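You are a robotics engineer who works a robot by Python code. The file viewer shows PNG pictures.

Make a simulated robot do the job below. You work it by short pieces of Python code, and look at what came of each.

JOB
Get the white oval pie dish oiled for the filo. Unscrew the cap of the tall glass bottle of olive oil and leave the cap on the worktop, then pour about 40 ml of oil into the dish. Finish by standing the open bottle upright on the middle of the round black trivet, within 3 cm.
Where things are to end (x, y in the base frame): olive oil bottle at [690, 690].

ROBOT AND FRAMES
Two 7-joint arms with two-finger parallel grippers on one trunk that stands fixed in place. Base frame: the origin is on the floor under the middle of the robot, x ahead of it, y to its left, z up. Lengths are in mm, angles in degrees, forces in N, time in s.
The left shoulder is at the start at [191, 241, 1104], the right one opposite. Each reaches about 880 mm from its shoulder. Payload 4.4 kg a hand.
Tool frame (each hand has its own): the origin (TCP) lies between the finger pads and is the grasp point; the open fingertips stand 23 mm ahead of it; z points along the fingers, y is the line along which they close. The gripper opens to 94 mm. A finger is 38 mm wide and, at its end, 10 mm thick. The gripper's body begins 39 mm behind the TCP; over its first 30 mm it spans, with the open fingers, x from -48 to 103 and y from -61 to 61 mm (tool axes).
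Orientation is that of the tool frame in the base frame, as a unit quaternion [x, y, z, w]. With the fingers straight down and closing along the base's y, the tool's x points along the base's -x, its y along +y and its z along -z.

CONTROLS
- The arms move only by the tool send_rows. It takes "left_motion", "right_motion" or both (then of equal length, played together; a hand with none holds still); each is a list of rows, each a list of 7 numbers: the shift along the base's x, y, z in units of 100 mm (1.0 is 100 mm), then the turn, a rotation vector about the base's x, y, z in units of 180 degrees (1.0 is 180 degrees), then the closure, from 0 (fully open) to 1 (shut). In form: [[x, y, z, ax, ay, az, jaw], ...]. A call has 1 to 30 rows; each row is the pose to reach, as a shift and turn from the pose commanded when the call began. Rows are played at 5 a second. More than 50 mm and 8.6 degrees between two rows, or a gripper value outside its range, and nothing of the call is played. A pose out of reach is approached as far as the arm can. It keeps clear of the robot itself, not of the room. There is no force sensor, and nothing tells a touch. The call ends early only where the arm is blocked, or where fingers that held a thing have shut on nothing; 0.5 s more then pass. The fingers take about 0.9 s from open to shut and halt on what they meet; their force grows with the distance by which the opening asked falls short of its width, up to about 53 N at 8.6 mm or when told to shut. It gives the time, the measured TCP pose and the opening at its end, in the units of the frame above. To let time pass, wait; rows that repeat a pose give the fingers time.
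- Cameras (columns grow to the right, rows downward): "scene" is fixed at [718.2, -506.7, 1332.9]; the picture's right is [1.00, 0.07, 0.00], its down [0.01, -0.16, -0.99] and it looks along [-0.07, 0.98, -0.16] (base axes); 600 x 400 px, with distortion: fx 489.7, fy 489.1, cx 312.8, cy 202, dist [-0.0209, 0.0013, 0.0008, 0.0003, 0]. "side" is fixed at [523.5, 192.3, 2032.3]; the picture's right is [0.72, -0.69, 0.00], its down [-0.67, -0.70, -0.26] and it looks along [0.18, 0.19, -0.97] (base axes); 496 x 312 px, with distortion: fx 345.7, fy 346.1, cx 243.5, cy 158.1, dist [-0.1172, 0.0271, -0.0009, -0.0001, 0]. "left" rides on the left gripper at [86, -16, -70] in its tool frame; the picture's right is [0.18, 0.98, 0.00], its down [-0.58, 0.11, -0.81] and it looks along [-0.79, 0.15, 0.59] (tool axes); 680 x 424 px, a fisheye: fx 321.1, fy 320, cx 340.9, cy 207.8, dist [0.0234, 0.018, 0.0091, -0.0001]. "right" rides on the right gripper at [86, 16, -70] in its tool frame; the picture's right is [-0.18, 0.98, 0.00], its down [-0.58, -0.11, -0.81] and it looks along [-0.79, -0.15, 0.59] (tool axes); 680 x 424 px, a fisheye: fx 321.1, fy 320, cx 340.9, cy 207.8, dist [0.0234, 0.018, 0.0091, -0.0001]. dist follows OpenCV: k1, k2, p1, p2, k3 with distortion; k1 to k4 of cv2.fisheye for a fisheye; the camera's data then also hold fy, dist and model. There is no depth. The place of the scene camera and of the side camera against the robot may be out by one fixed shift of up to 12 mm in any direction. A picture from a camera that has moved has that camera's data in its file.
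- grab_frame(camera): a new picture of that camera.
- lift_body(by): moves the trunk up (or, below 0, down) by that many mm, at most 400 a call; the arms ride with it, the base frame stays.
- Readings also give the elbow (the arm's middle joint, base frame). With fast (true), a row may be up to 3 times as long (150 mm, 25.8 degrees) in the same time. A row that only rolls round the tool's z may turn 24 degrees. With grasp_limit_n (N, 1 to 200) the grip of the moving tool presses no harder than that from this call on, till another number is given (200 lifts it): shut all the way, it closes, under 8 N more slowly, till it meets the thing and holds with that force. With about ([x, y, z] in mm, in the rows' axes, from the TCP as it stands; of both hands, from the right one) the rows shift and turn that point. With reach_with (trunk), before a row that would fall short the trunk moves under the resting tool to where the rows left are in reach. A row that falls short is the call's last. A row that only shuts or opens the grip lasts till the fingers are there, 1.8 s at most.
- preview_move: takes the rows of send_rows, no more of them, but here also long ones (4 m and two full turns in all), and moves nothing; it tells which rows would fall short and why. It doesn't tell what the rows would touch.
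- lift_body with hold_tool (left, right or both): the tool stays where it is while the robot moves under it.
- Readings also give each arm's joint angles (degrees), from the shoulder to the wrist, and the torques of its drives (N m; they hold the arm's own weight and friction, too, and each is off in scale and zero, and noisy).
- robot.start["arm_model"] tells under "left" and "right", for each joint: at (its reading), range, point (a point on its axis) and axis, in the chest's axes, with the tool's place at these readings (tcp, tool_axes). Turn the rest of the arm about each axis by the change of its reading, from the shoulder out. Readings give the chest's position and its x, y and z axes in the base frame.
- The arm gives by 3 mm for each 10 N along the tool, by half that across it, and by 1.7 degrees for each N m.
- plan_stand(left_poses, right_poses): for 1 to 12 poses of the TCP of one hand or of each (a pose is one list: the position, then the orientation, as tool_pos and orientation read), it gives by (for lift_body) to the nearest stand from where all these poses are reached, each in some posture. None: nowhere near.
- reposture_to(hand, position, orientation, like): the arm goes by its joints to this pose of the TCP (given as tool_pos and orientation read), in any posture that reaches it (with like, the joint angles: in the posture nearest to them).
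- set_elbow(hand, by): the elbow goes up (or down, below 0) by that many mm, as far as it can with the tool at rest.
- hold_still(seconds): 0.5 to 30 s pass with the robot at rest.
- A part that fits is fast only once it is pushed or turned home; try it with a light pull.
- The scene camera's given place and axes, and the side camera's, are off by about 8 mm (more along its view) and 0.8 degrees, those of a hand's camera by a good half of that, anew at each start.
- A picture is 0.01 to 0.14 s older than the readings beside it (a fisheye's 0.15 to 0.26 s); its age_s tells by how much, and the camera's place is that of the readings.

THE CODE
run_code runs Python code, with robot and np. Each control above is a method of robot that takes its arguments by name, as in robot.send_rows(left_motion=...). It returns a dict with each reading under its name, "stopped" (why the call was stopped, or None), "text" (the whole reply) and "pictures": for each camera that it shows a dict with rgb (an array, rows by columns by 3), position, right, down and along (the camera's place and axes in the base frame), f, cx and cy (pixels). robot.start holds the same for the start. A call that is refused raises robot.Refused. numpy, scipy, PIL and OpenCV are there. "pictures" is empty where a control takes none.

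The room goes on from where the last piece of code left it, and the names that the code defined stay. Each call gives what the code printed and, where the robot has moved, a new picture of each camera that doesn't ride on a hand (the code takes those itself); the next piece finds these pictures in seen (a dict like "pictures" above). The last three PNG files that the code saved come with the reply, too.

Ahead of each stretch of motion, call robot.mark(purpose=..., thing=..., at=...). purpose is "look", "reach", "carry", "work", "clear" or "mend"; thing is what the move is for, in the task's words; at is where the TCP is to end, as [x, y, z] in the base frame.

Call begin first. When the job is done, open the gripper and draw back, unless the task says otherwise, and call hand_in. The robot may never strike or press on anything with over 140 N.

Request:
begin()

```text
The code runs in /workdir/runs/start0.
t: 0.0
left_tool_pos: [398.7, 386.4, 1381.8]
left_orientation: [-0.001, 1.0, 0.0, 0.0]
left_opening: 94.0
left_joint angles: [65.7, 144.0, -2.8, 100.8, 147.5, -115.2, 23.6]
left_joint torques: [1.57, 8.12, 4.49, -4.93, 0.28, 0.02, -0.03]
left_elbow: [116.5, 492.8, 1373.1]
right_tool_pos: [519.8, 3.1, 1417.9]
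right_orientation: [0.0, 1.0, 0.0, 0.0]
right_opening: 94.1
right_joint angles: [163.0, 47.4, -75.7, 77.8, -44.9, 115.2, -101.3]
right_joint torques: [18.17, 2.66, 4.81, -6.24, 0.16, -0.04, 0.39]
right_elbow: [440.2, -290.0, 1413.3]
trunk travel left (down, up): [-120.0, 269.0]
chest position: [150.3, 0.1, 1112.5]
chest axes: [[0.8873, 0.0004, -0.4612], [-0.0004, 1.0, 0.0], [0.4612, 0.0002, 0.8873]]
at 0 s; pictures: scene, side
```

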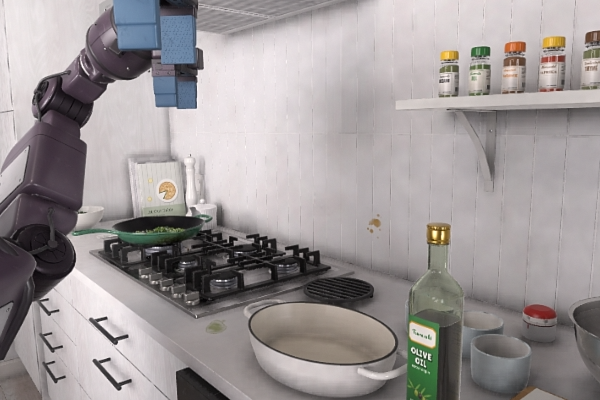

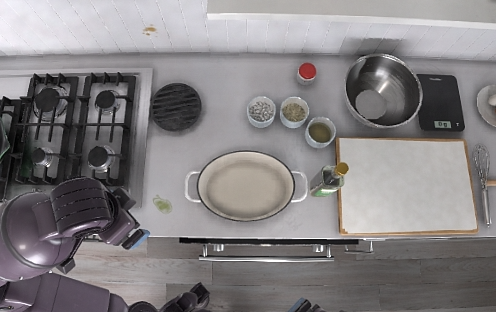

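```python
import cv2, json
from PIL import Image
s=robot.start
for k,v in s.items():
    if k not in('pictures',): print(k, v)
for k,v in s['pictures'].items():
    print(k,{a:b for a,b in v.items() if a!='rgb'})
P={}
for c in ['scene','side','left','right']:
    r=robot.grab_frame(camera=c)
    P[c]=r['pictures'][c]
    print(c,{a:b for a,b in P[c].items() if a!='rgb'})
def sv(img,name,sc=2):
    Image.fromarray(np.asarray(img).astype(np.uint8)).resize((int(img.shape[1]*sc),int(img.shape[0]*sc)),Image.LANCZOS).save(name)
sv(P['scene']['rgb'],'scene.png',2.5); sv(P['side']['rgb'],'side.png',3)
sv(np.vstack([P['left']['rgb'],P['right']['rgb']]),'hands.png',1.5)
```

```text
stopped None
text t: 0.0
left_tool_pos: [398.7, 386.4, 1381.8]
left_orientation: [-0.001, 1.0, 0.0, 0.0]
left_opening: 94.0
left_joint angles: [65.7, 144.0, -2.8, 100.8, 147.5, -115.2, 23.6]
left_joint torques: [1.57, 8.12, 4.49, -4.93, 0.28, 0.02, -0.03]
left_elbow: [116.5, 492.8, 1373.1]
right_tool_pos: [519.8, 3.1, 1417.9]
right_orientation: [0.0, 1.0, 0.0, 0.0]
right_opening: 94.1
right_joint angles: [163.0, 47.4, -75.7, 77.8, -44.9, 115.2, -101.3]
right_joint torques: [18.17, 2.66, 4.81, -6.24, 0.16, -0.04, 0.39]
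right_elbow: [440.2, -290.0, 1413.3]
trunk travel left (down, up): [-120.0, 269.0]
chest position: [150.3, 0.1, 1112.5]
chest axes: [[0.8873, 0.0004, -0.4612], [-0.0004, 1.0, 0.0], [0.4612, 0.0002, 0.8873]]
t 0.0
left_tool_pos [398.7, 386.4, 1381.8]
left_orientation [-0.001, 1.0, 0.0, 0.0]
left_opening 94.0
left_joint angles [65.7, 144.0, -2.8, 100.8, 147.5, -115.2, 23.6]
left_joint torques [1.57, 8.12, 4.49, -4.93, 0.28, 0.02, -0.03]
left_elbow [116.5, 492.8, 1373.1]
right_tool_pos [519.8, 3.1, 1417.9]
right_orientation [0.0, 1.0, 0.0, 0.0]
right_opening 94.1
right_joint angles [163.0, 47.4, -75.7, 77.8, -44.9, 115.2, -101.3]
right_joint torques [18.17, 2.66, 4.81, -6.24, 0.16, -0.04, 0.39]
right_elbow [440.2, -290.0, 1413.3]
trunk travel left (down, up) [-120.0, 269.0]
chest position [150.3, 0.1, 1112.5]
chest axes [[0.8873, 0.0004, -0.4612], [-0.0004, 1.0, 0.0], [0.4612, 0.0002, 0.8873]]
arm_model {'left': {'at': [65.75, 144.03, -2.79, 100.77, 147.54, -115.17, 23.57], 'range': [[-66.0, 170.0], [-23.0, 147.0], [-147.0, 147.0], [2.0, 144.0], [-164.0, 164.0], [-115.0, 115.0], [-172.0, 172.0]], 'point': [[20.0, 170.8, 0.0], [39.9, 241.0, 12.3], [-21.5, 318.7, 65.3], [-150.7, 492.5, 216.3], [-105.3, 472.6, 320.1], [21.6, 387.6, 498.7], [47.0, 387.6, 449.9]], 'axis': [[0.0, -0.9553, -0.2955], [0.4107, -0.2694, 0.871], [0.5468, -0.6917, -0.4718], [0.7088, 0.6823, -0.1791], [-0.5401, 0.3616, -0.7599], [-0.3544, -0.9167, -0.1843], [-0.4612, -0.0001, 0.8873]], 'slides': [False, False, False, False, False, False, False], 'tcp': [96.3, 387.6, 355.0], 'tool_axes': [[-0.8873, -0.0005, -0.4612], [-0.0004, 1.0, -0.0001], [0.4612, 0.0001, -0.8873]]}, 'right': {'at': [163.01, 47.45, -75.69, 77.82, -44.89, 115.16, -101.34], 'range': [[-66.0, 170.0], [-23.0, 147.0], [-147.0, 147.0], [2.0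, 144.0], [-164.0, 164.0], [-115.0, 115.0], [-172.0, 172.0]], 'point': [[20.0, -170.8, 0.0], [26.4, -232.1, 40.8], [54.7, -258.8, 146.2], [117.9, -290.6, 400.5], [122.1, -206.2, 478.6], [113.1, 2.3, 586.7], [138.4, 2.3, 537.8]], 'axis': [[0.0, -0.9553, 0.2955], [0.9564, -0.0864, -0.2792], [0.2524, -0.2373, 0.9381], [-0.9631, -0.1555, 0.2198], [-0.0384, 0.8873, 0.4596], [-0.8704, 0.1963, -0.4516], [0.4607, 0.0006, -0.8876]], 'slides': [False, False, False, False, False, False, False], 'tcp': [187.7, 2.4, 442.9], 'tool_axes': [[-0.8876, -0.0003, -0.4607], [-0.0006, 1.0, 0.0003], [0.4607, 0.0006, -0.8876]]}}
scene {'position': array([ 718.2, -506.7, 1332.9]), 'right': array([0.9974, 0.0722, 0.    ]), 'down': array([ 0.0115, -0.1588, -0.9873]), 'along': array([-0.0712,  0.9847, -0.1592]), 'f': 489.7, 'cx': 312.8, 'cy': 202.0, 'fy': 489.1, 'dist': array([-0.0209,  0.0013,  0.0008,  0.0003,  0.    ]), 'model': 'radial', 'age_s': 0.051}
right {'position': array([ 434.2,   18.2, 1488.4]), 'right': array([1.838e-01, 9.829e-01, 8.000e-04]), 'down': array([ 0.5813, -0.1094,  0.8063]), 'along': array([ 0.7927, -0.1476, -0.5915]), 'f': 321.1, 'cx': 340.9, 'cy': 207.8, 'fy': 320.0, 'dist': array([ 0.0234,  0.018 ,  0.0091, -0.0001]), 'model': 'fisheye', 'age_s': 0.231}
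left {'position': array([ 313.9,  372.6, 1454.2]), 'right': array([-1.838e-01,  9.830e-01, -4.000e-04]), 'down': array([0.5819, 0.1092, 0.8059]), 'along': array([ 0.7922,  0.148 , -0.5921]), 'f': 321.1, 'cx': 340.9, 'cy': 207.8, 'fy': 320.0, 'dist': array([ 0.0234,  0.018 ,  0.0091, -0.0001]), 'model': 'fisheye', 'age_s': 0.22}
side {'position': array([ 523.5,  192.3, 2032.3]), 'right': array([ 0.7246, -0.6891,  0.    ]), 'down': array([-0.6659, -0.7002, -0.2577]), 'along': array([ 0.1776,  0.1867, -0.9662]), 'f': 345.7, 'cx': 243.5, 'cy': 158.1, 'fy': 346.1, 'dist': array([-1.172e-01,  2.710e-02, -9.000e-04, -1.000e-04,  0.000e+00]), 'model': 'radial', 'age_s': 0.032}
scene {'position': array([ 718.2, -506.7, 1332.9]), 'right': array([0.9974, 0.0722, 0.    ]), 'down': array([ 0.0115, -0.1588, -0.9873]), 'along': array([-0.0712,  0.9847, -0.1592]), 'f': 489.7, 'cx': 312.8, 'cy': 202.0, 'fy': 489.1, 'dist': array([-0.0209,  0.0013,  0.0008,  0.0003,  0.    ]), 'model': 'radial', 'age_s': 0.051}
side {'position': array([ 523.5,  192.3, 2032.3]), 'right': array([ 0.7246, -0.6891,  0.    ]), 'down': array([-0.6659, -0.7002, -0.2577]), 'along': array([ 0.1776,  0.1867, -0.9662]), 'f': 345.7, 'cx': 243.5, 'cy': 158.1, 'fy': 346.1, 'dist': array([-1.172e-01,  2.710e-02, -9.000e-04, -1.000e-04,  0.000e+00]), 'model': 'radial', 'age_s': 0.032}
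left {'position': array([ 313.9,  372.6, 1454.2]), 'right': array([-1.838e-01,  9.830e-01, -4.000e-04]), 'down': array([0.5819, 0.1092, 0.8059]), 'along': array([ 0.7922,  0.148 , -0.5921]), 'f': 321.1, 'cx': 340.9, 'cy': 207.8, 'fy': 320.0, 'dist': array([ 0.0234,  0.018 ,  0.0091, -0.0001]), 'model': 'fisheye', 'age_s': 0.22}
right {'position': array([ 434.2,   18.2, 1488.4]), 'right': array([1.838e-01, 9.829e-01, 8.000e-04]), 'down': array([ 0.5813, -0.1094,  0.8063]), 'along': array([ 0.7927, -0.1476, -0.5915]), 'f': 321.1, 'cx': 340.9, 'cy': 207.8, 'fy': 320.0, 'dist': array([ 0.0234,  0.018 ,  0.0091, -0.0001]), 'model': 'fisheye', 'age_s': 0.231}
at 0 s; pictures: scene.png, side.png, hands.png
```

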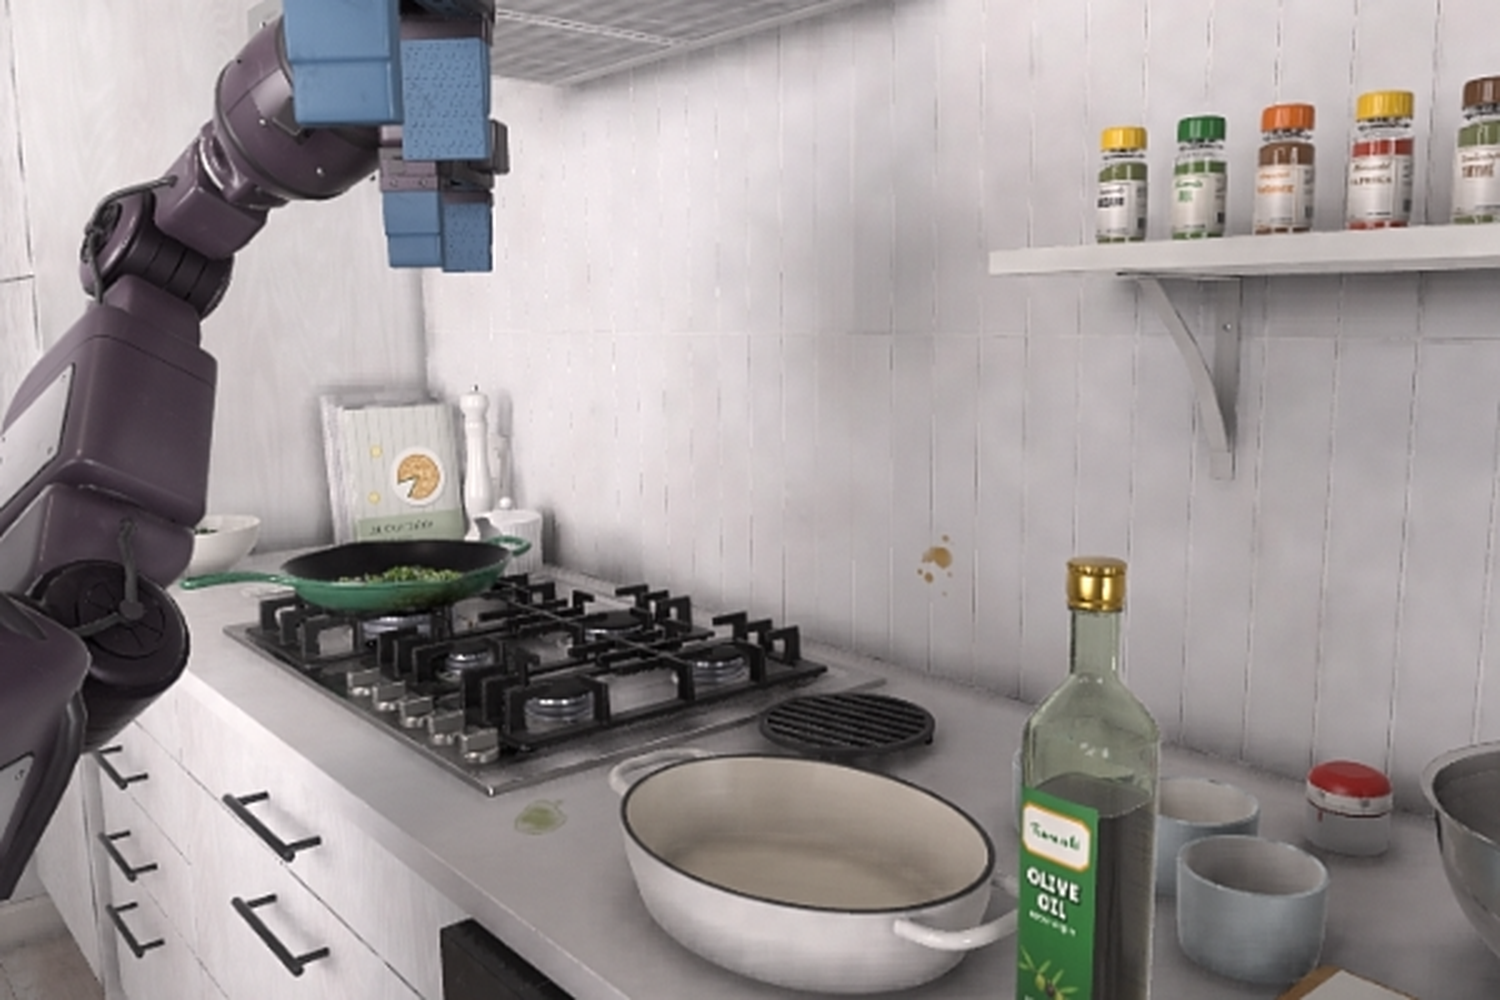

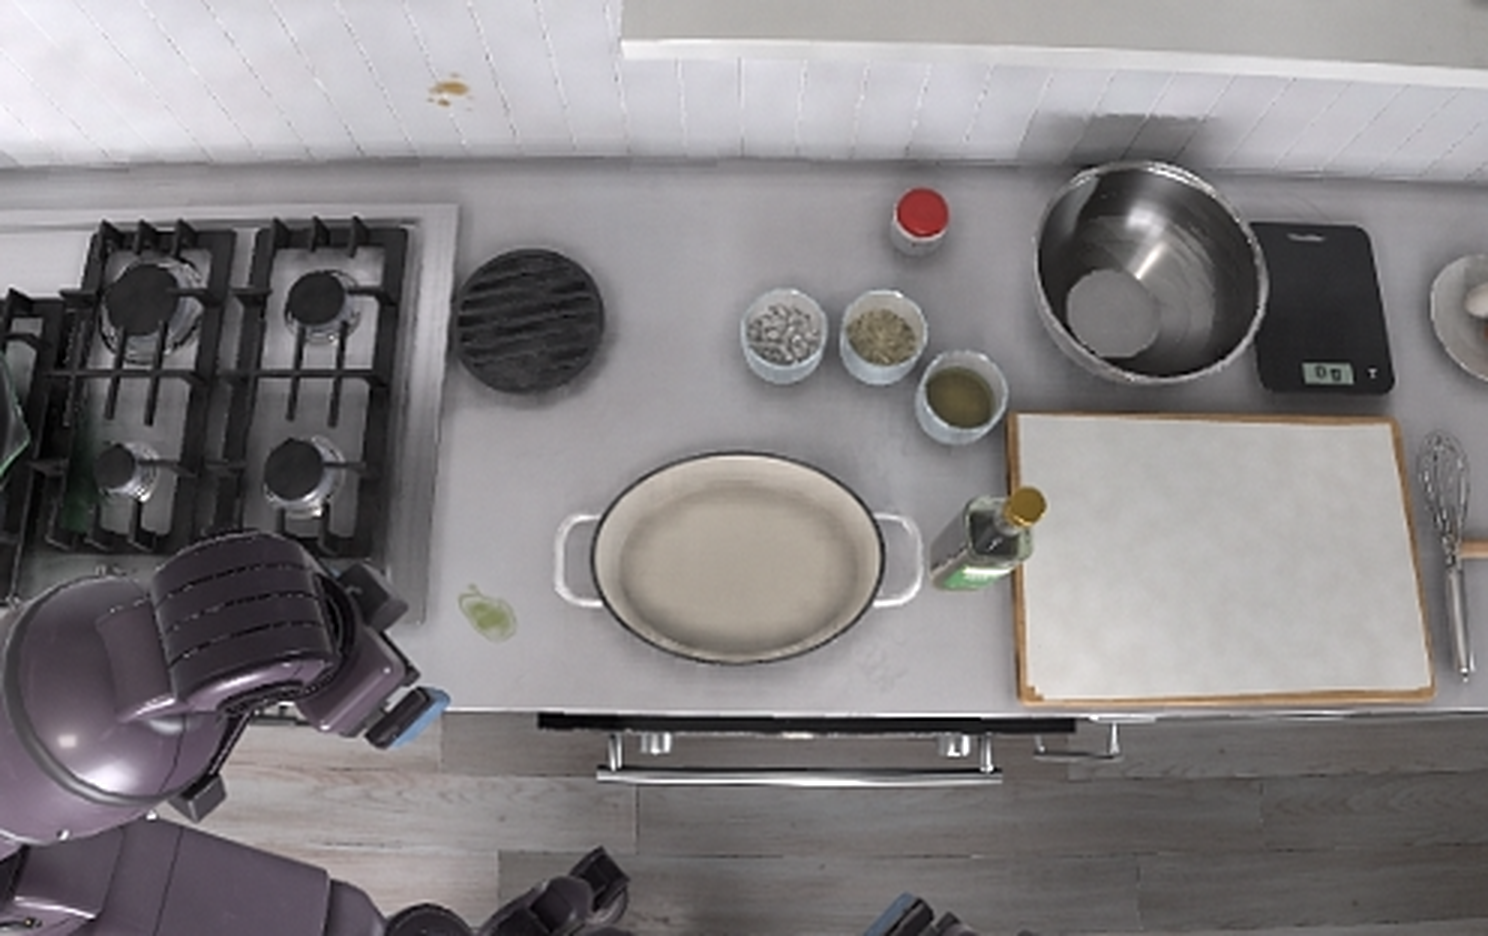

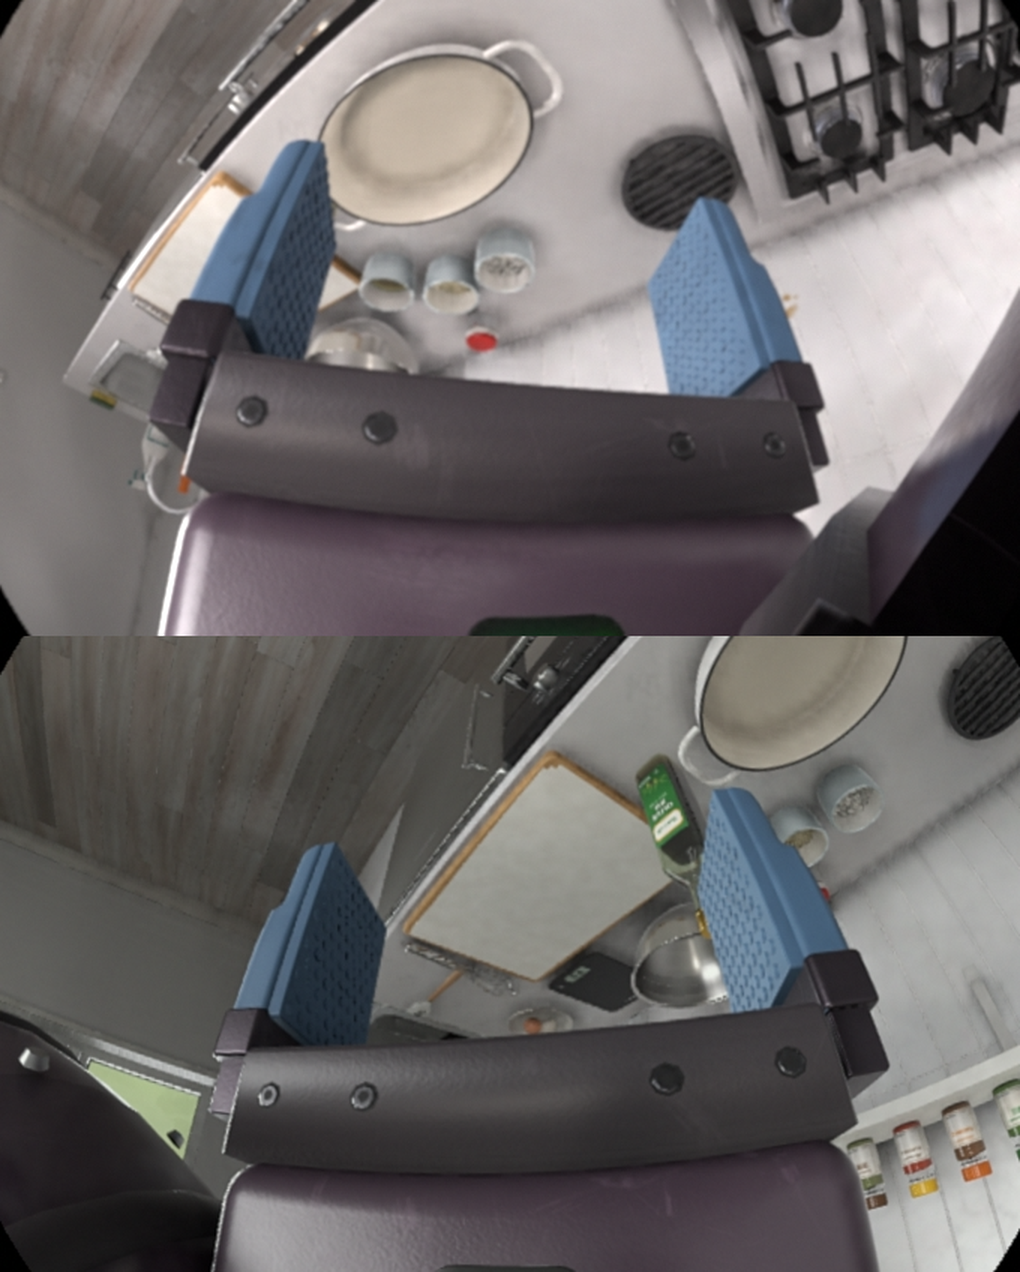

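```python
from scipy.spatial.transform import Rotation as Rot
from PIL import ImageDraw
def K(c): return np.array([[c['f'],0,c['cx']],[0,c.get('fy',c['f']),c['cy']],[0,0,1.]])
def Rm(c): return np.array([c['right'],c['down'],c['along']],float)
def ray(c,u,v):
    p=np.array([[[u,v]]],float)
    if c['model']=='fisheye': q=cv2.fisheye.undistortPoints(p,K(c),np.array(c['dist'],float))[0,0]
    else: q=cv2.undistortPoints(p,K(c),np.array(c['dist'],float))[0,0]
    d=Rm(c).T@np.array([q[0],q[1],1.]); return np.array(c['position'],float), d/np.linalg.norm(d)
def proj(c,X):
    X=np.atleast_2d(np.array(X,float)); Y=(X-c['position'])@Rm(c).T
    if c['model']=='fisheye':
        r=np.hypot(Y[:,0],Y[:,1]); th=np.arctan2(r,Y[:,2]); k=c['dist']
        td=th*(1+k[0]*th**2+k[1]*th**4+k[2]*th**6+k[3]*th**8); sc=td/np.maximum(r,1e-9)
        return np.stack([c['cx']+c['f']*Y[:,0]*sc,c['cy']+c['fy']*Y[:,1]*sc],1)
    return cv2.projectPoints(Y,np.zeros(3),np.zeros(3),K(c),np.array(c['dist'],float))[0][:,0]
def atz(c,u,v,z):
    o,d=ray(c,u,v); return o+d*(z-o[2])/d[2]
def tri(obs):
    A=np.zeros((3,3));b=np.zeros(3);L=[]
    for c,u,v in obs:
        o,d=ray(c,u,v);M=np.eye(3)-np.outer(d,d);A+=M;b+=M@o;L.append((o,M))
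    X=np.linalg.solve(A,b); return X,[round(float(np.linalg.norm(M@(X-o))),1) for o,M in L]
def crop(c,x0,y0,x1,y1,sc=6,name=None,pts=None,grid=10,gain=1):
    img=c['rgb'] if isinstance(c,dict) else c
    im=Image.fromarray(np.clip(np.asarray(img)[y0:y1,x0:x1].astype(float)*gain,0,255).astype(np.uint8)).resize(((x1-x0)*sc,(y1-y0)*sc),Image.BICUBIC)
    d=ImageDraw.Draw(im)
    if grid:
        for x in range((x0//grid+1)*grid,x1,grid):
            X=(x-x0+.5)*sc; d.line([X,0,X,8],fill=(255,0,0)); d.text((X-8,9),str(x),fill=(255,0,0))
        for y in range((y0//grid+1)*grid,y1,grid):
            Y=(y-y0+.5)*sc; d.line([0,Y,8,Y],fill=(255,0,0)); d.text((10,Y-5),str(y),fill=(255,0,0))
    if pts is not None:
        for u,v in pts:
            X=(u-x0+.5)*sc;Y=(v-y0+.5)*sc; d.ellipse([X-1.5,Y-1.5,X+1.5,Y+1.5],fill=(255,0,255))
    if name: im.save(name)
    return im
np.set_printoptions(precision=2,suppress=True)
def avg(cam,n=6):
    L=[robot.grab_frame(camera=cam)['pictures'][cam] for i in range(n)]
    c=dict(L[-1]); c['rgb']=np.mean([l['rgb'].astype(float) for l in L],0).round().astype(np.uint8); return c
P0={c:avg(c) for c in ['scene','side','left','right']}
crop(P0['scene'],380,210,510,400,6,'a.png')
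crop(P0['side'],290,140,370,215,12,'b.png')
crop(P0['right'],390,60,520,220,7,'c.png',gain=1.4)
```

```text
at 0 s; pictures: a.png, b.png, c.png
```

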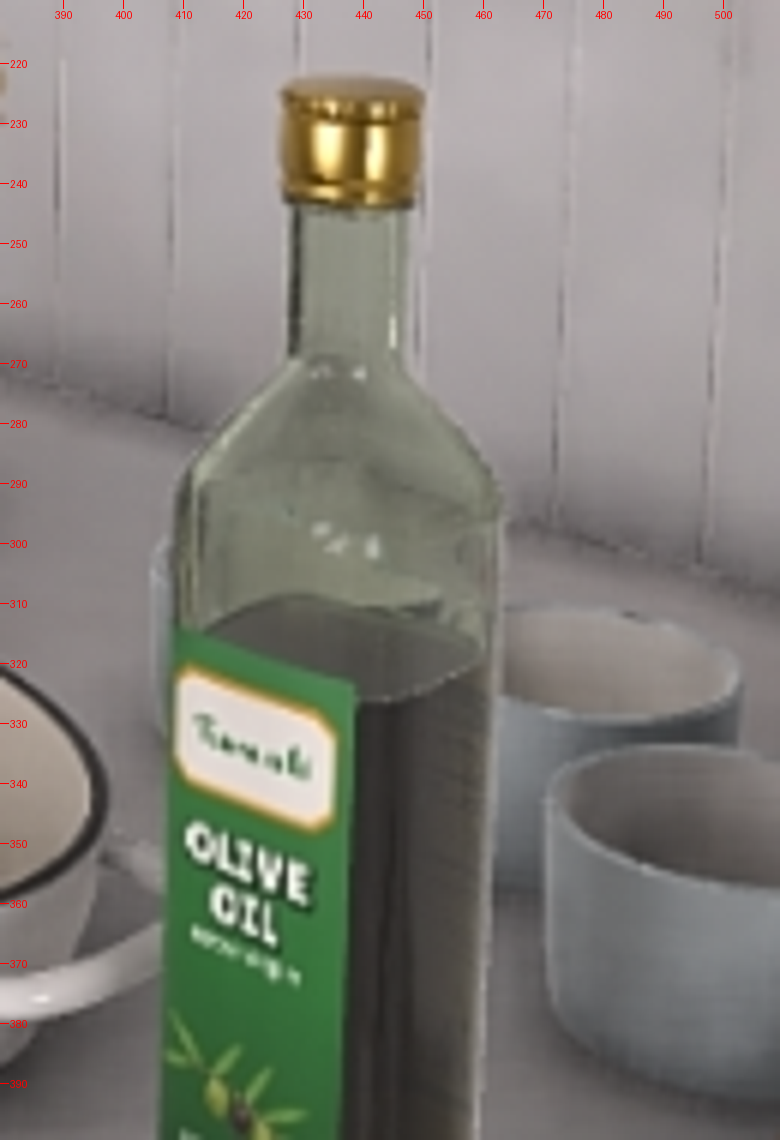

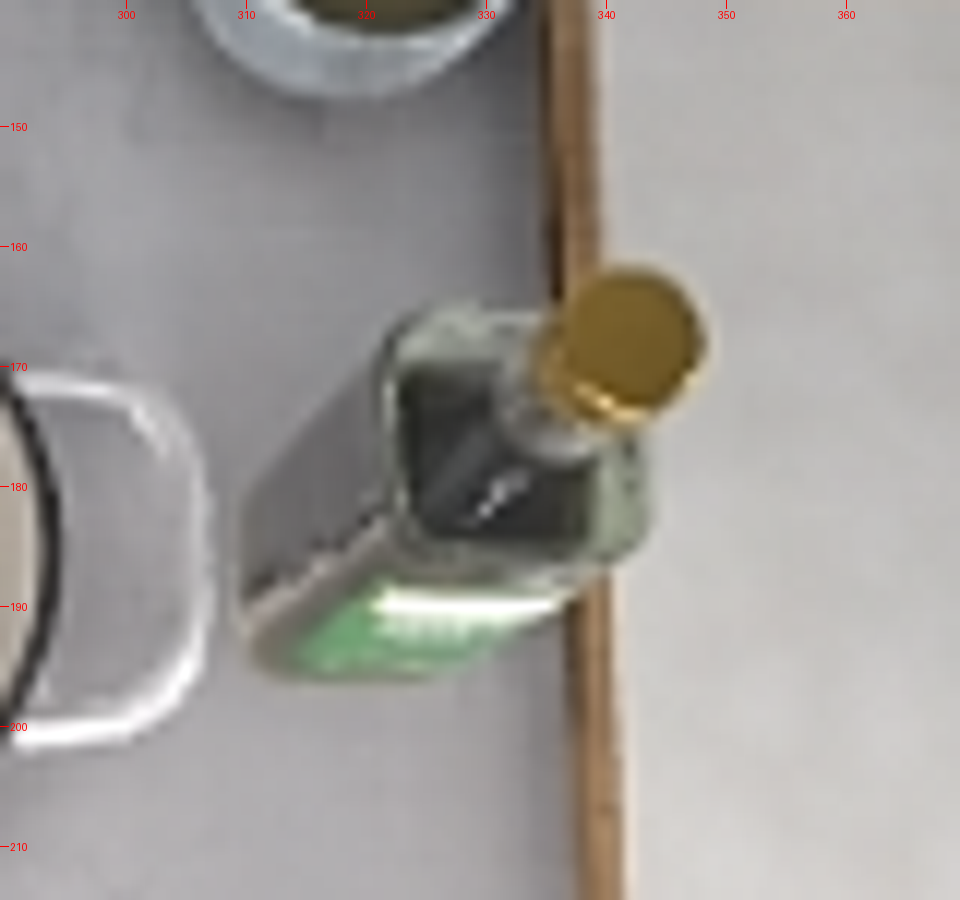

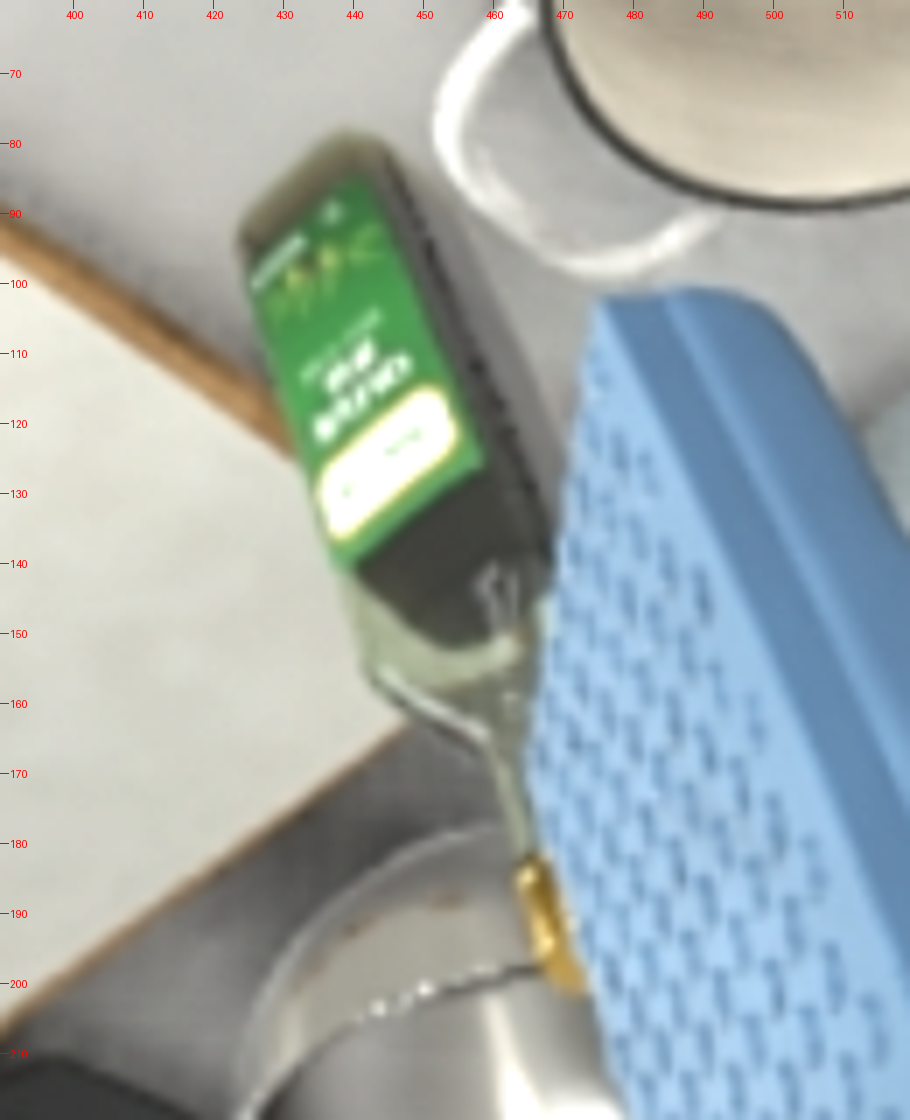

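```python
S,D,Lc,Rc=P0['scene'],P0['side'],P0['left'],P0['right']
print('cap top',tri([(S,438.2,224.7),(D,342.3,167.8)]))
crop(S,180,255,600,400,4,'a.png',grid=20)
crop(D,130,50,380,265,6,'b.png',grid=20)
a=crop(Lc,120,0,540,260,3,grid=20); b=crop(Rc,260,0,680,260,3,grid=20,gain=1.3)
im=Image.new('RGB',(a.width,a.height*2)); im.paste(a,(0,0)); im.paste(b,(0,a.height)); im.save('c.png')
```

```text
cap top (array([ 841.62,  164.54, 1194.25]), [1.4, 1.4])
at 0 s; pictures: a.png, b.png, c.png
```

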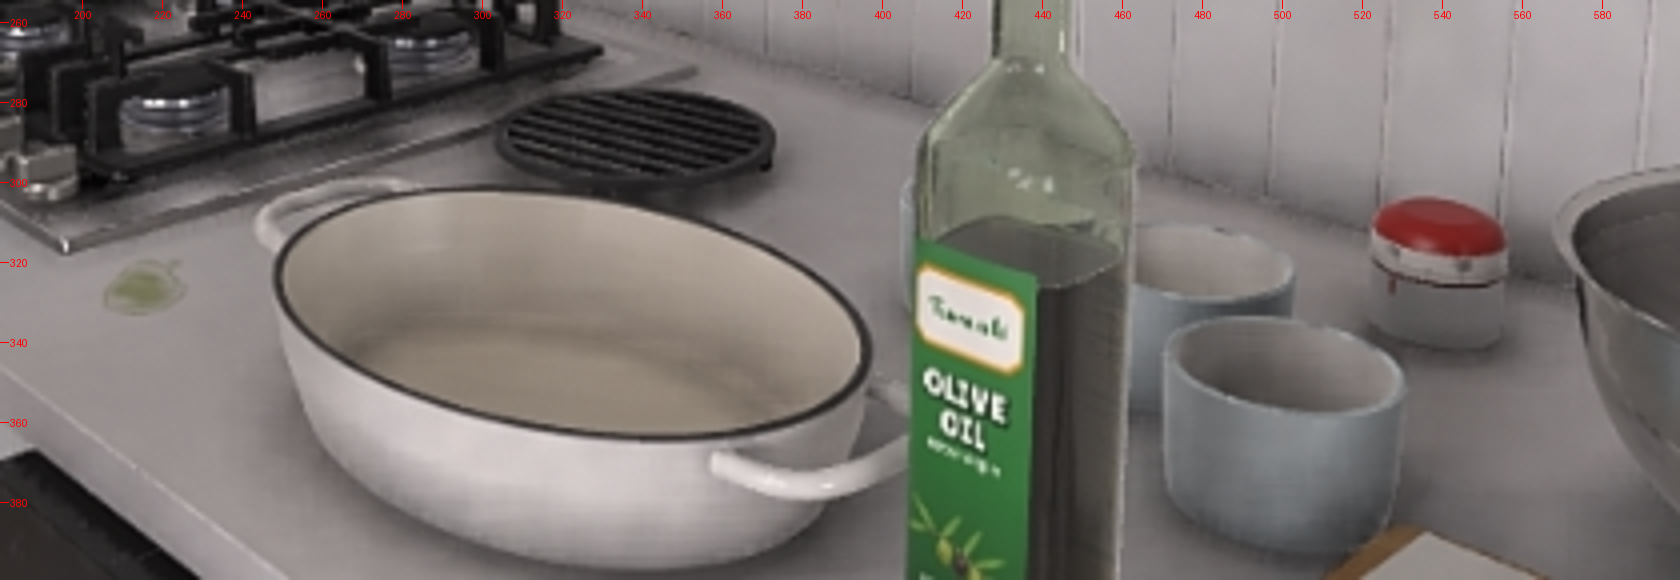

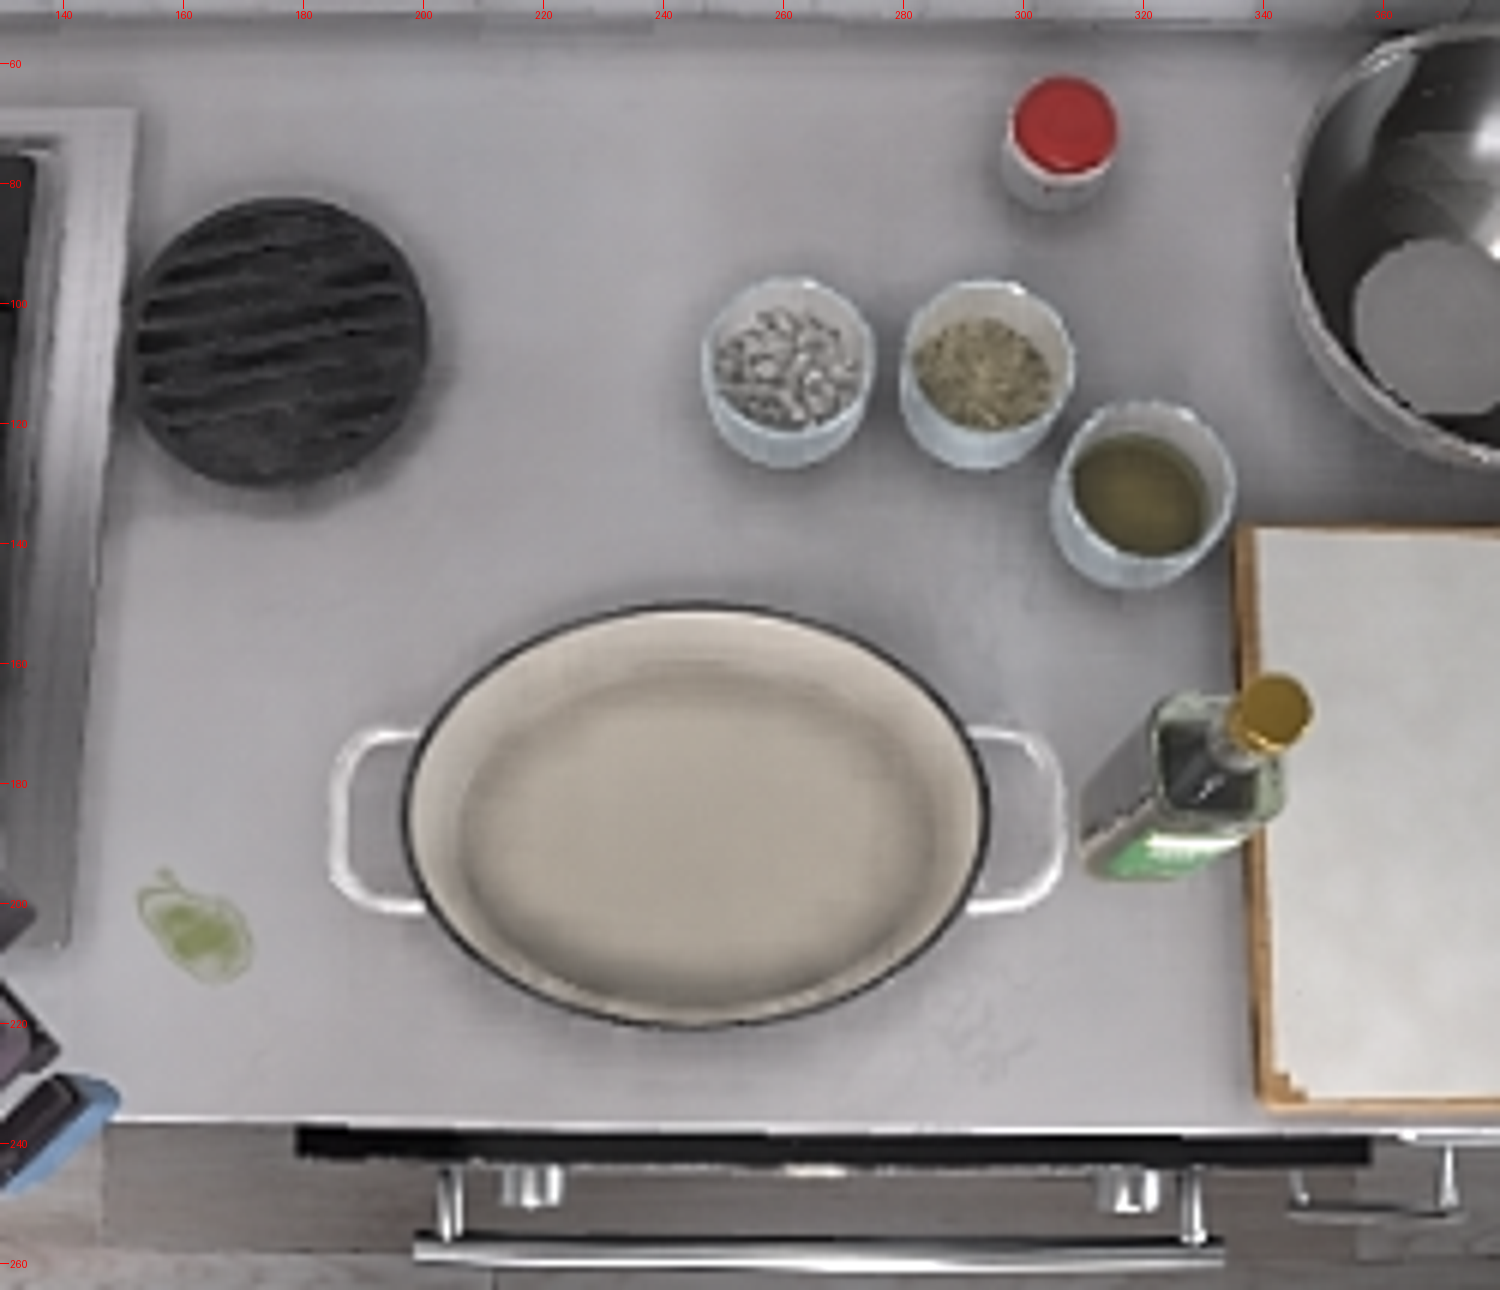

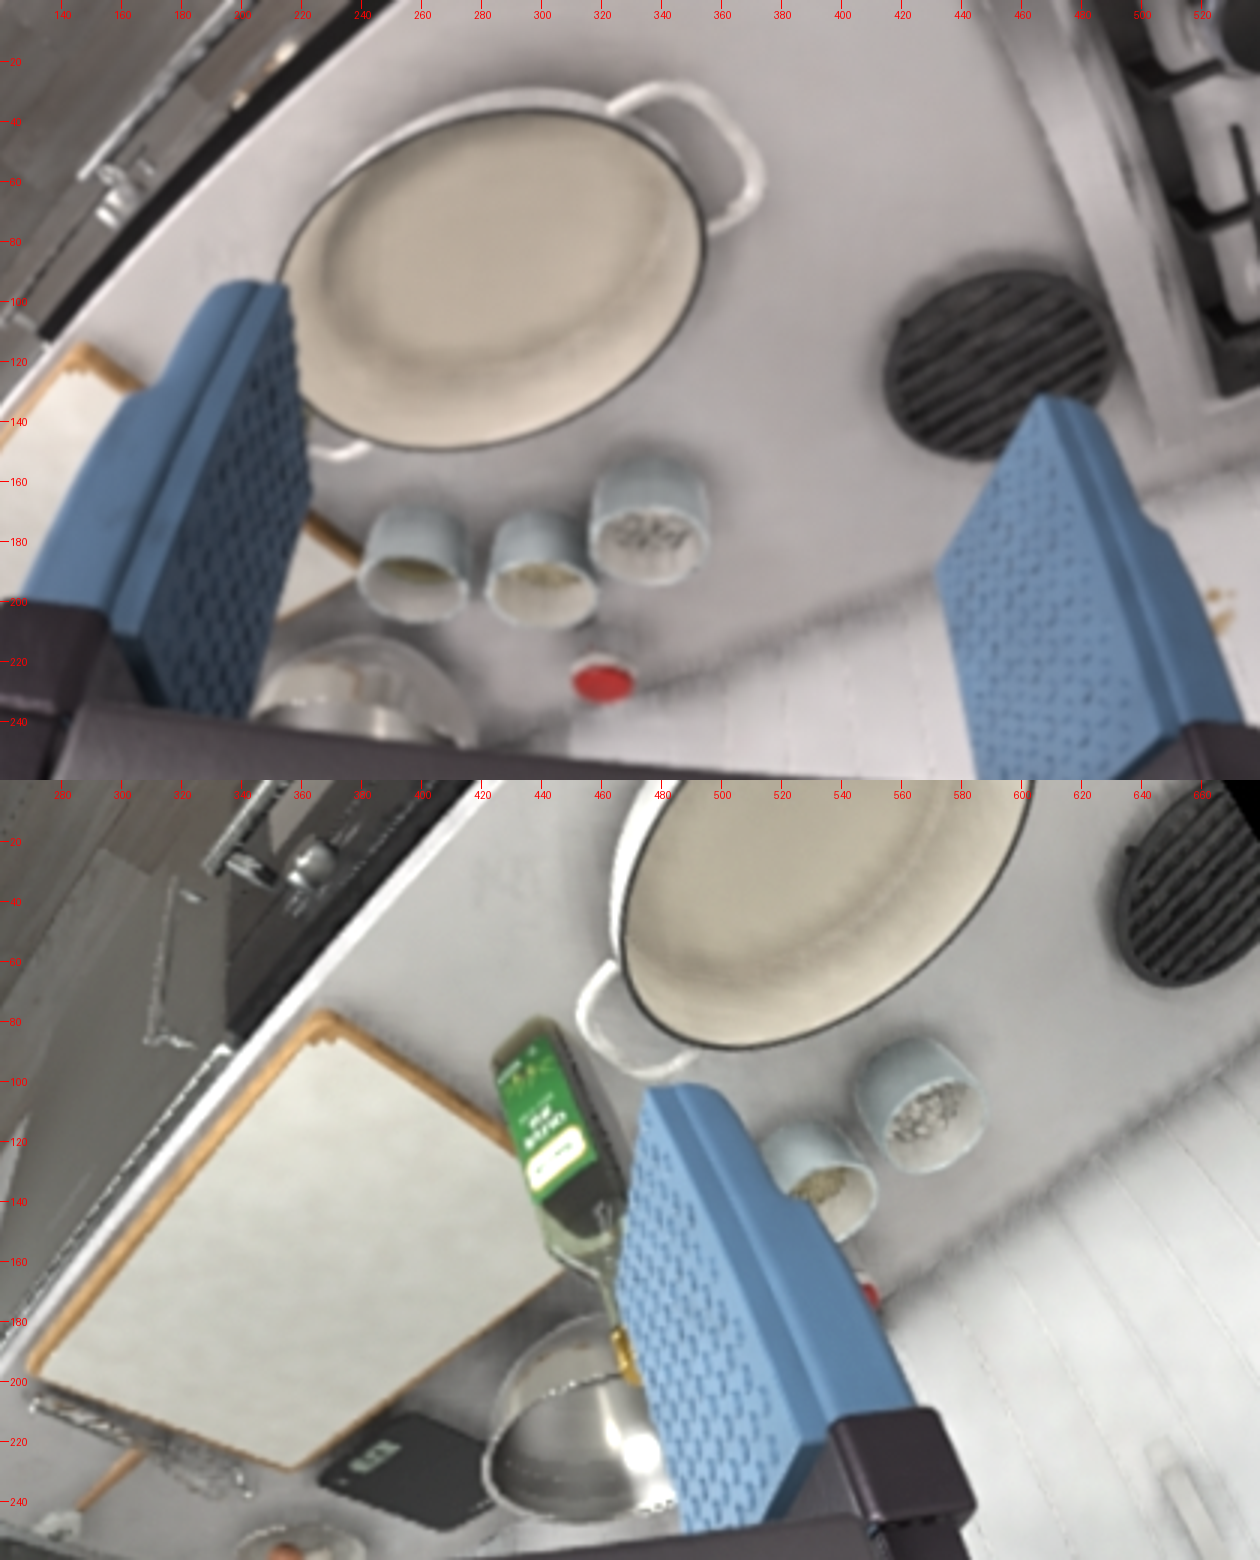

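```python
def cS(x,y): return (S,180+x/4-.5,255+y/4-.5)
def cD(x,y): return (D,130+x/6-.5,50+y/6-.5)
def cL(x,y): return (Lc,120+x/3-.5,y/3-.5)
def cR(x,y): return (Rc,260+x/3-.5,(y-780)/3-.5)
LM={
'cap':[(S,438.2,224.7),(D,342.3,167.8)],
'timer':[cS(1438,222),cD(1066,122),cL(603,684)],
'stain':[cS(142,287),cD(197,935)],
'hobFront':[cS(66,250),cD(66,946)],
'hobBack':[cS(699,67),cD(136,108),cL(1165,450)],
'trivet':[cS(636,133),cD(281,340),cL(998,367)],
'ram3':[cS(1285,363),cD(1150,479),cL(413,589)],
'ram2':[cD(988,356),cL(541,593),],
'ram1':[cD(789,353),cL(648,547),cR(936,1124)],
'paperBL':[cS(1428,533),cD(1254,529)],
'boardFL':[cD(1262,1108),cL(84,344),cR(326,1011)],
'hdl1':[cS(716,461),cD(968,908),cR(616,962)],
'hdl2':[cD(972,732),cL(368,443),cR(698,1052)],
'hdl3':[cD(424,907),cL(610,110)],
'hdl4':[cS(410,186),cD(420,735),cL(708,232)],
'wallstain':[(S,374.5,222),(D,150.3,29.2),],
}
for k,o in LM.items(): print(k,*tri(o))
```

```text
cap [ 841.62  164.54 1194.25] [1.4, 1.4]
timer [1104.75  468.74  952.67] [6.9, 9.9, 12.5]
stain [429.86 480.65 896.72] [3.7, 3.7]
hobFront [372.84 526.14 897.51] [4.3, 4.3]
hobBack [733.49 889.19 899.79] [6.5, 10.2, 7.5]
trivet [691.05 701.59 910.09] [7.5, 7.6, 11.1]
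ram3 [973.7  286.   960.31] [5.7, 7.7, 10.2]
ram2 [959.97 396.74 956.2 ] [10.2, 10.2]
ram1 [881.69 473.98 958.76] [9.9, 9.0, 1.8]
paperBL [1018.39  235.53  915.95] [3.6, 3.6]
boardFL [778.61   9.18 903.8 ] [3.2, 5.2, 2.1]
hdl1 [735.27 196.78 957.24] [2.8, 2.3, 1.8]
hdl2 [798.47 255.05 965.43] [6.8, 7.0, 3.1]
hdl3 [526.31 387.38 967.01] [4.7, 4.7]
hdl4 [586.46 453.9  970.63] [2.2, 6.1, 5.3]
wallstain [ 793.07  928.52 1041.46] [5.2, 5.2]
at 0 s; pictures: none, as the robot has not moved
```

```python
from scipy.optimize import least_squares
from scipy.ndimage import map_coordinates
def gray(c): return np.asarray(c['rgb']).astype(float).mean(2)
def ell(p,n=90):
    t=np.linspace(0,2*np.pi,n,endpoint=False); cx,cy,z,a,b,ph=p
    u=np.array([np.cos(ph),np.sin(ph),0]);v=np.array([-np.sin(ph),np.cos(ph),0])
    return np.array([cx,cy,z])+np.outer(a*np.cos(t),u)+np.outer(b*np.sin(t),v)
def ridge(c,seed,w=3.5,n=70,ok=lambda u,v:True):
    e=cv2.fitEllipse(np.array([s[1:] for s in seed],np.float32)); (x,y),(A,B),an=e; an=np.radians(an)
    g=gray(c);out=[]
    for t in np.linspace(0,2*np.pi,n,endpoint=False):
        R2=np.array([[np.cos(an),-np.sin(an)],[np.sin(an),np.cos(an)]])
        p=np.array([x,y])+R2@[A/2*np.cos(t),B/2*np.sin(t)]; nn=R2@[B*np.cos(t),A*np.sin(t)]; nn/=np.linalg.norm(nn)
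        if not ok(*p): continue
        s_=np.arange(-w,w+.01,.1); q=p+np.outer(s_,nn)
        if q.min()<1: continue
        val=map_coordinates(g,[q[:,1],q[:,0]],order=3); i=val.argmin()
        if 3<i<len(s_)-4: out.append(q[i])
    return np.array(out)
rS=ridge(S,[cS(277,280),cS(480,189),cS(700,218),cS(866,350),cS(660,437),cS(420,392),cS(820,410),cS(330,211)])
rD=ridge(D,[cD(406,820),cD(700,605),cD(985,820),cD(700,1027),cD(500,662),cD(900,668),cD(900,967),cD(500,973)])
rL=ridge(Lc,[cL(280,275),cL(530,108),cL(705,240),cL(445,451),cL(305,400),cL(600,398),cL(380,148),cL(660,145)],ok=lambda u,v:not(u<224 and v>88))
rR=ridge(Rc,[cR(680,785),cR(622,940),cR(735,1048),cR(900,978),cR(1030,790),cR(980,892),cR(655,1018),cR(640,855)])
print(len(rS),len(rD),len(rL),len(rR))
cams={'scene':S,'side':D,'left':Lc,'right':Rc}; names=list(cams)
def adj(c,p):
    c=dict(c); R0=Rm(c); u,_,vt=np.linalg.svd(R0); R0=u@vt
    c['position']=np.array(c['position'],float)+R0.T@p[:3]
    R1=Rot.from_rotvec(np.radians(p[3:6])).as_matrix()@R0
    c['right'],c['down'],c['along']=R1; return c
keys=[k for k in LM if k!='wallstain']
X0=np.concatenate([tri(LM[k])[0] for k in keys])
def nm(c): return [k for k in cams if cams[k] is c][0]
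def polyd(pts,poly):
    A=poly;B=np.roll(poly,-1,0);d=B-A;L=(d**2).sum(1)
    t=np.clip(((pts[:,None]-A)*d).sum(2)/L,0,1); E=pts[:,None]-A-t[...,None]*d; ds=np.linalg.norm(E,axis=2); i=ds.argmin(1); j=np.arange(len(pts))
    return ds[j,i]*np.sign(E[j,i,0]*d[i,1]-E[j,i,1]*d[i,0])
def res(x):
    cs={n:adj(cams[n],x[6*i:6*i+6]) for i,n in enumerate(names)}; r=[]
    for i,n in enumerate(names):
        sg=np.array([5,5,8,.5,.5,.5]) if i<2 else np.array([2.5,2.5,3.5,.3,.3,.3]); r+=list(x[6*i:6*i+6]/sg)
    e=ell(x[24:30],180)
    for n,pp in zip(names,[rS,rD,rL,rR]): r+=list(polyd(pp,proj(cs[n],e))/0.7)
    X=x[30:].reshape(-1,3)
    for k,Xk in zip(keys,X):
        sg=0.5 if k in('cap',) else 1.5 if k.startswith('hdl') or k=='hobBack' else 0.9
        for c,u,v in LM[k]: r+=list((proj(cs[nm(c)],Xk)[0]-[u,v])/sg)
    r+=list((X[keys.index('trivet')][:2]-[690,690])/4)
    return np.array(r)
x0=np.concatenate([np.zeros(24),[662,322,972,150,110,np.radians(-44)],X0])
so=least_squares(res,x0,loss='soft_l1'); x=so.x
CAL={n:x[6*i:6*i+6] for i,n in enumerate(names)}
print(CAL); print('dish',x[24:29],np.degrees(x[29])); print(so.cost)
for k,Xk in zip(keys,x[30:].reshape(-1,3)): print(k,Xk)
C0={n:adj(cams[n],CAL[n]) for n in names}; DISH=x[24:30]
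crop(S,105,0,215,120,8,'a.png')
```

```text
69 70 59 40
{'scene': array([-0.17,  1.34,  5.63, -0.04,  0.15, -0.51]), 'side': array([ 2.72,  0.26, 11.89,  0.29, -0.25, -0.55]), 'left': array([-0.08,  0.48, -0.73,  0.4 , -0.15,  0.01]), 'right': array([-0.92,  0.16, -1.07, -0.02,  0.08,  0.05])}
dish [665.03 322.87 969.96 149.78 109.75] -43.84197434552063
25.07326321769745
cap [ 837.92  157.94 1193.79]
timer [1099.05  462.13  956.42]
stain [432.38 470.32 904.24]
hobFront [376.6  515.31 905.36]
hobBack [732.7  878.69 905.38]
trivet [690.1  692.44 916.32]
ram3 [969.65 281.79 963.83]
ram2 [958.08 391.09 961.36]
ram1 [879.83 468.28 963.1 ]
paperBL [1009.77  224.94  921.11]
boardFL [777.88   8.28 906.54]
hdl1 [732.01 191.76 961.52]
hdl2 [798.61 252.01 967.54]
hdl3 [531.27 385.13 960.1 ]
hdl4 [588.07 449.9  973.24]
at 0 s; pictures: a.png
```

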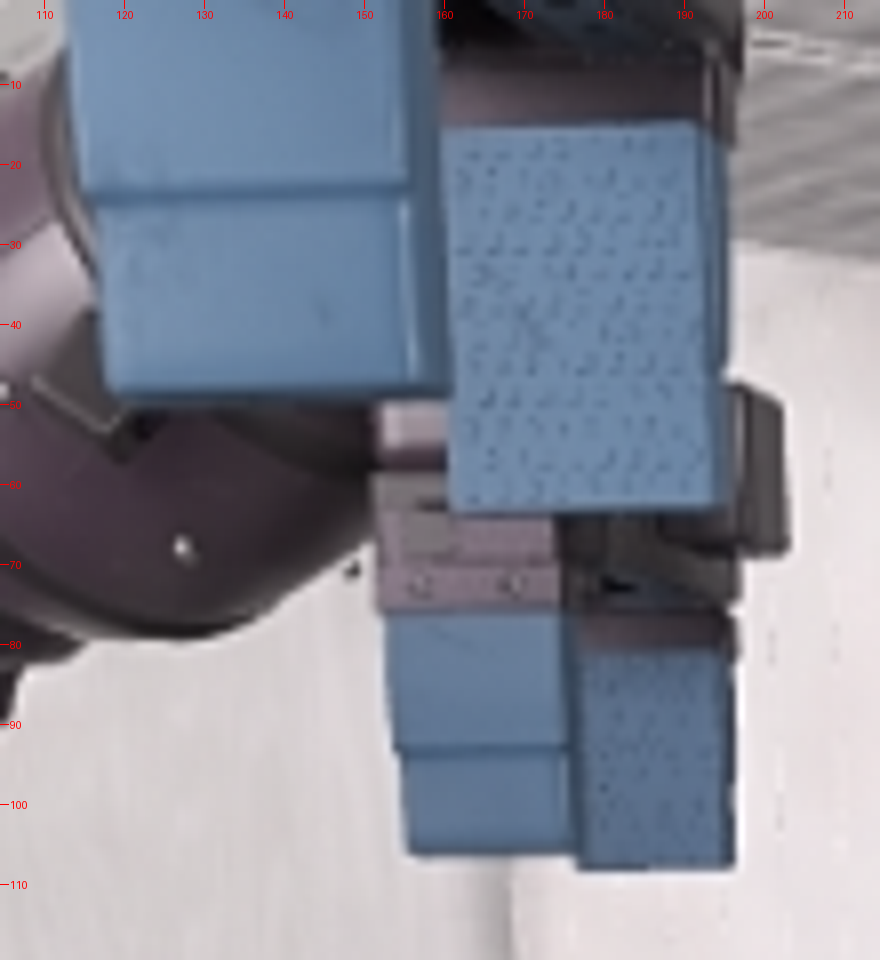

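```python
ST=robot.start
def pose(r,h): return np.array(r[h+'_tool_pos'],float),Rot.from_quat(r[h+'_orientation'])
def tips(r,h):
    p,R=pose(r,h); o=r[h+'_opening']/2
    return p+R.apply([[sx*19,sy*o,23] for sy in(-1,1) for sx in(1,-1)])
for h in['right','left']:
    print(h,tips(ST,h)); print(proj(S,tips(ST,h)),proj(C0['scene'],tips(ST,h)))
    print('side',proj(D,tips(ST,h)),proj(C0['side'],tips(ST,h)))
    print('own',proj(cams[h],tips(ST,h)),proj(C0[h],tips(ST,h)))
crop(D,110,210,330,312,7,'a.png',pts=np.vstack([proj(C0['side'],tips(ST,h)) for h in['left','right']]))
crop(Lc,160,70,520,260,4,'b.png',pts=proj(C0['left'],tips(ST,'left')),grid=20)
crop(Rc,160,70,560,280,4,'c.png',pts=proj(C0['right'],tips(ST,'right')),grid=20)
```

```text
right [[ 500.8   -43.95 1394.9 ]
 [ 538.8   -43.95 1394.9 ]
 [ 500.8    50.15 1394.9 ]
 [ 538.8    50.15 1394.9 ]]
[[119.24  57.47]
 [158.14  56.88]
 [157.35  68.31]
 [190.01  67.92]] [[117.27  56.51]
 [156.55  55.51]
 [156.15  67.61]
 [189.08  66.88]]
side [[328.41 358.28]
 [343.55 342.05]
 [290.28 318.31]
 [305.57 302.58]] [[328.74 358.96]
 [343.99 342.3 ]
 [289.61 318.8 ]
 [305.02 302.64]]
own [[215.6  131.54]
 [251.79 191.31]
 [464.74  94.01]
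 [456.95 166.44]] [[219.25 131.62]
 [254.7  191.08]
 [466.53  94.94]
 [458.5  166.61]]
left [[ 379.79  339.36 1358.8 ]
 [ 417.79  339.44 1358.8 ]
 [ 379.61  433.36 1358.8 ]
 [ 417.61  433.44 1358.8 ]]
[[154.68 108.46]
 [175.86 108.35]
 [173.49 109.87]
 [192.67 109.78]] [[154.33 108.89]
 [175.61 108.58]
 [173.33 110.26]
 [192.59 109.99]]
side [[136.72 244.56]
 [151.48 231.  ]
 [106.95 208.9 ]
 [121.45 195.9 ]] [[132.76 245.27]
 [147.64 231.33]
 [102.15 209.29]
 [116.78 195.91]]
own [[214.86  89.42]
 [222.96 162.18]
 [462.78 126.27]
 [427.48 186.87]] [[214.93  86.64]
 [222.81 159.16]
 [461.46 123.44]
 [426.35 183.8 ]]
at 0 s; pictures: a.png, b.png, c.png
```

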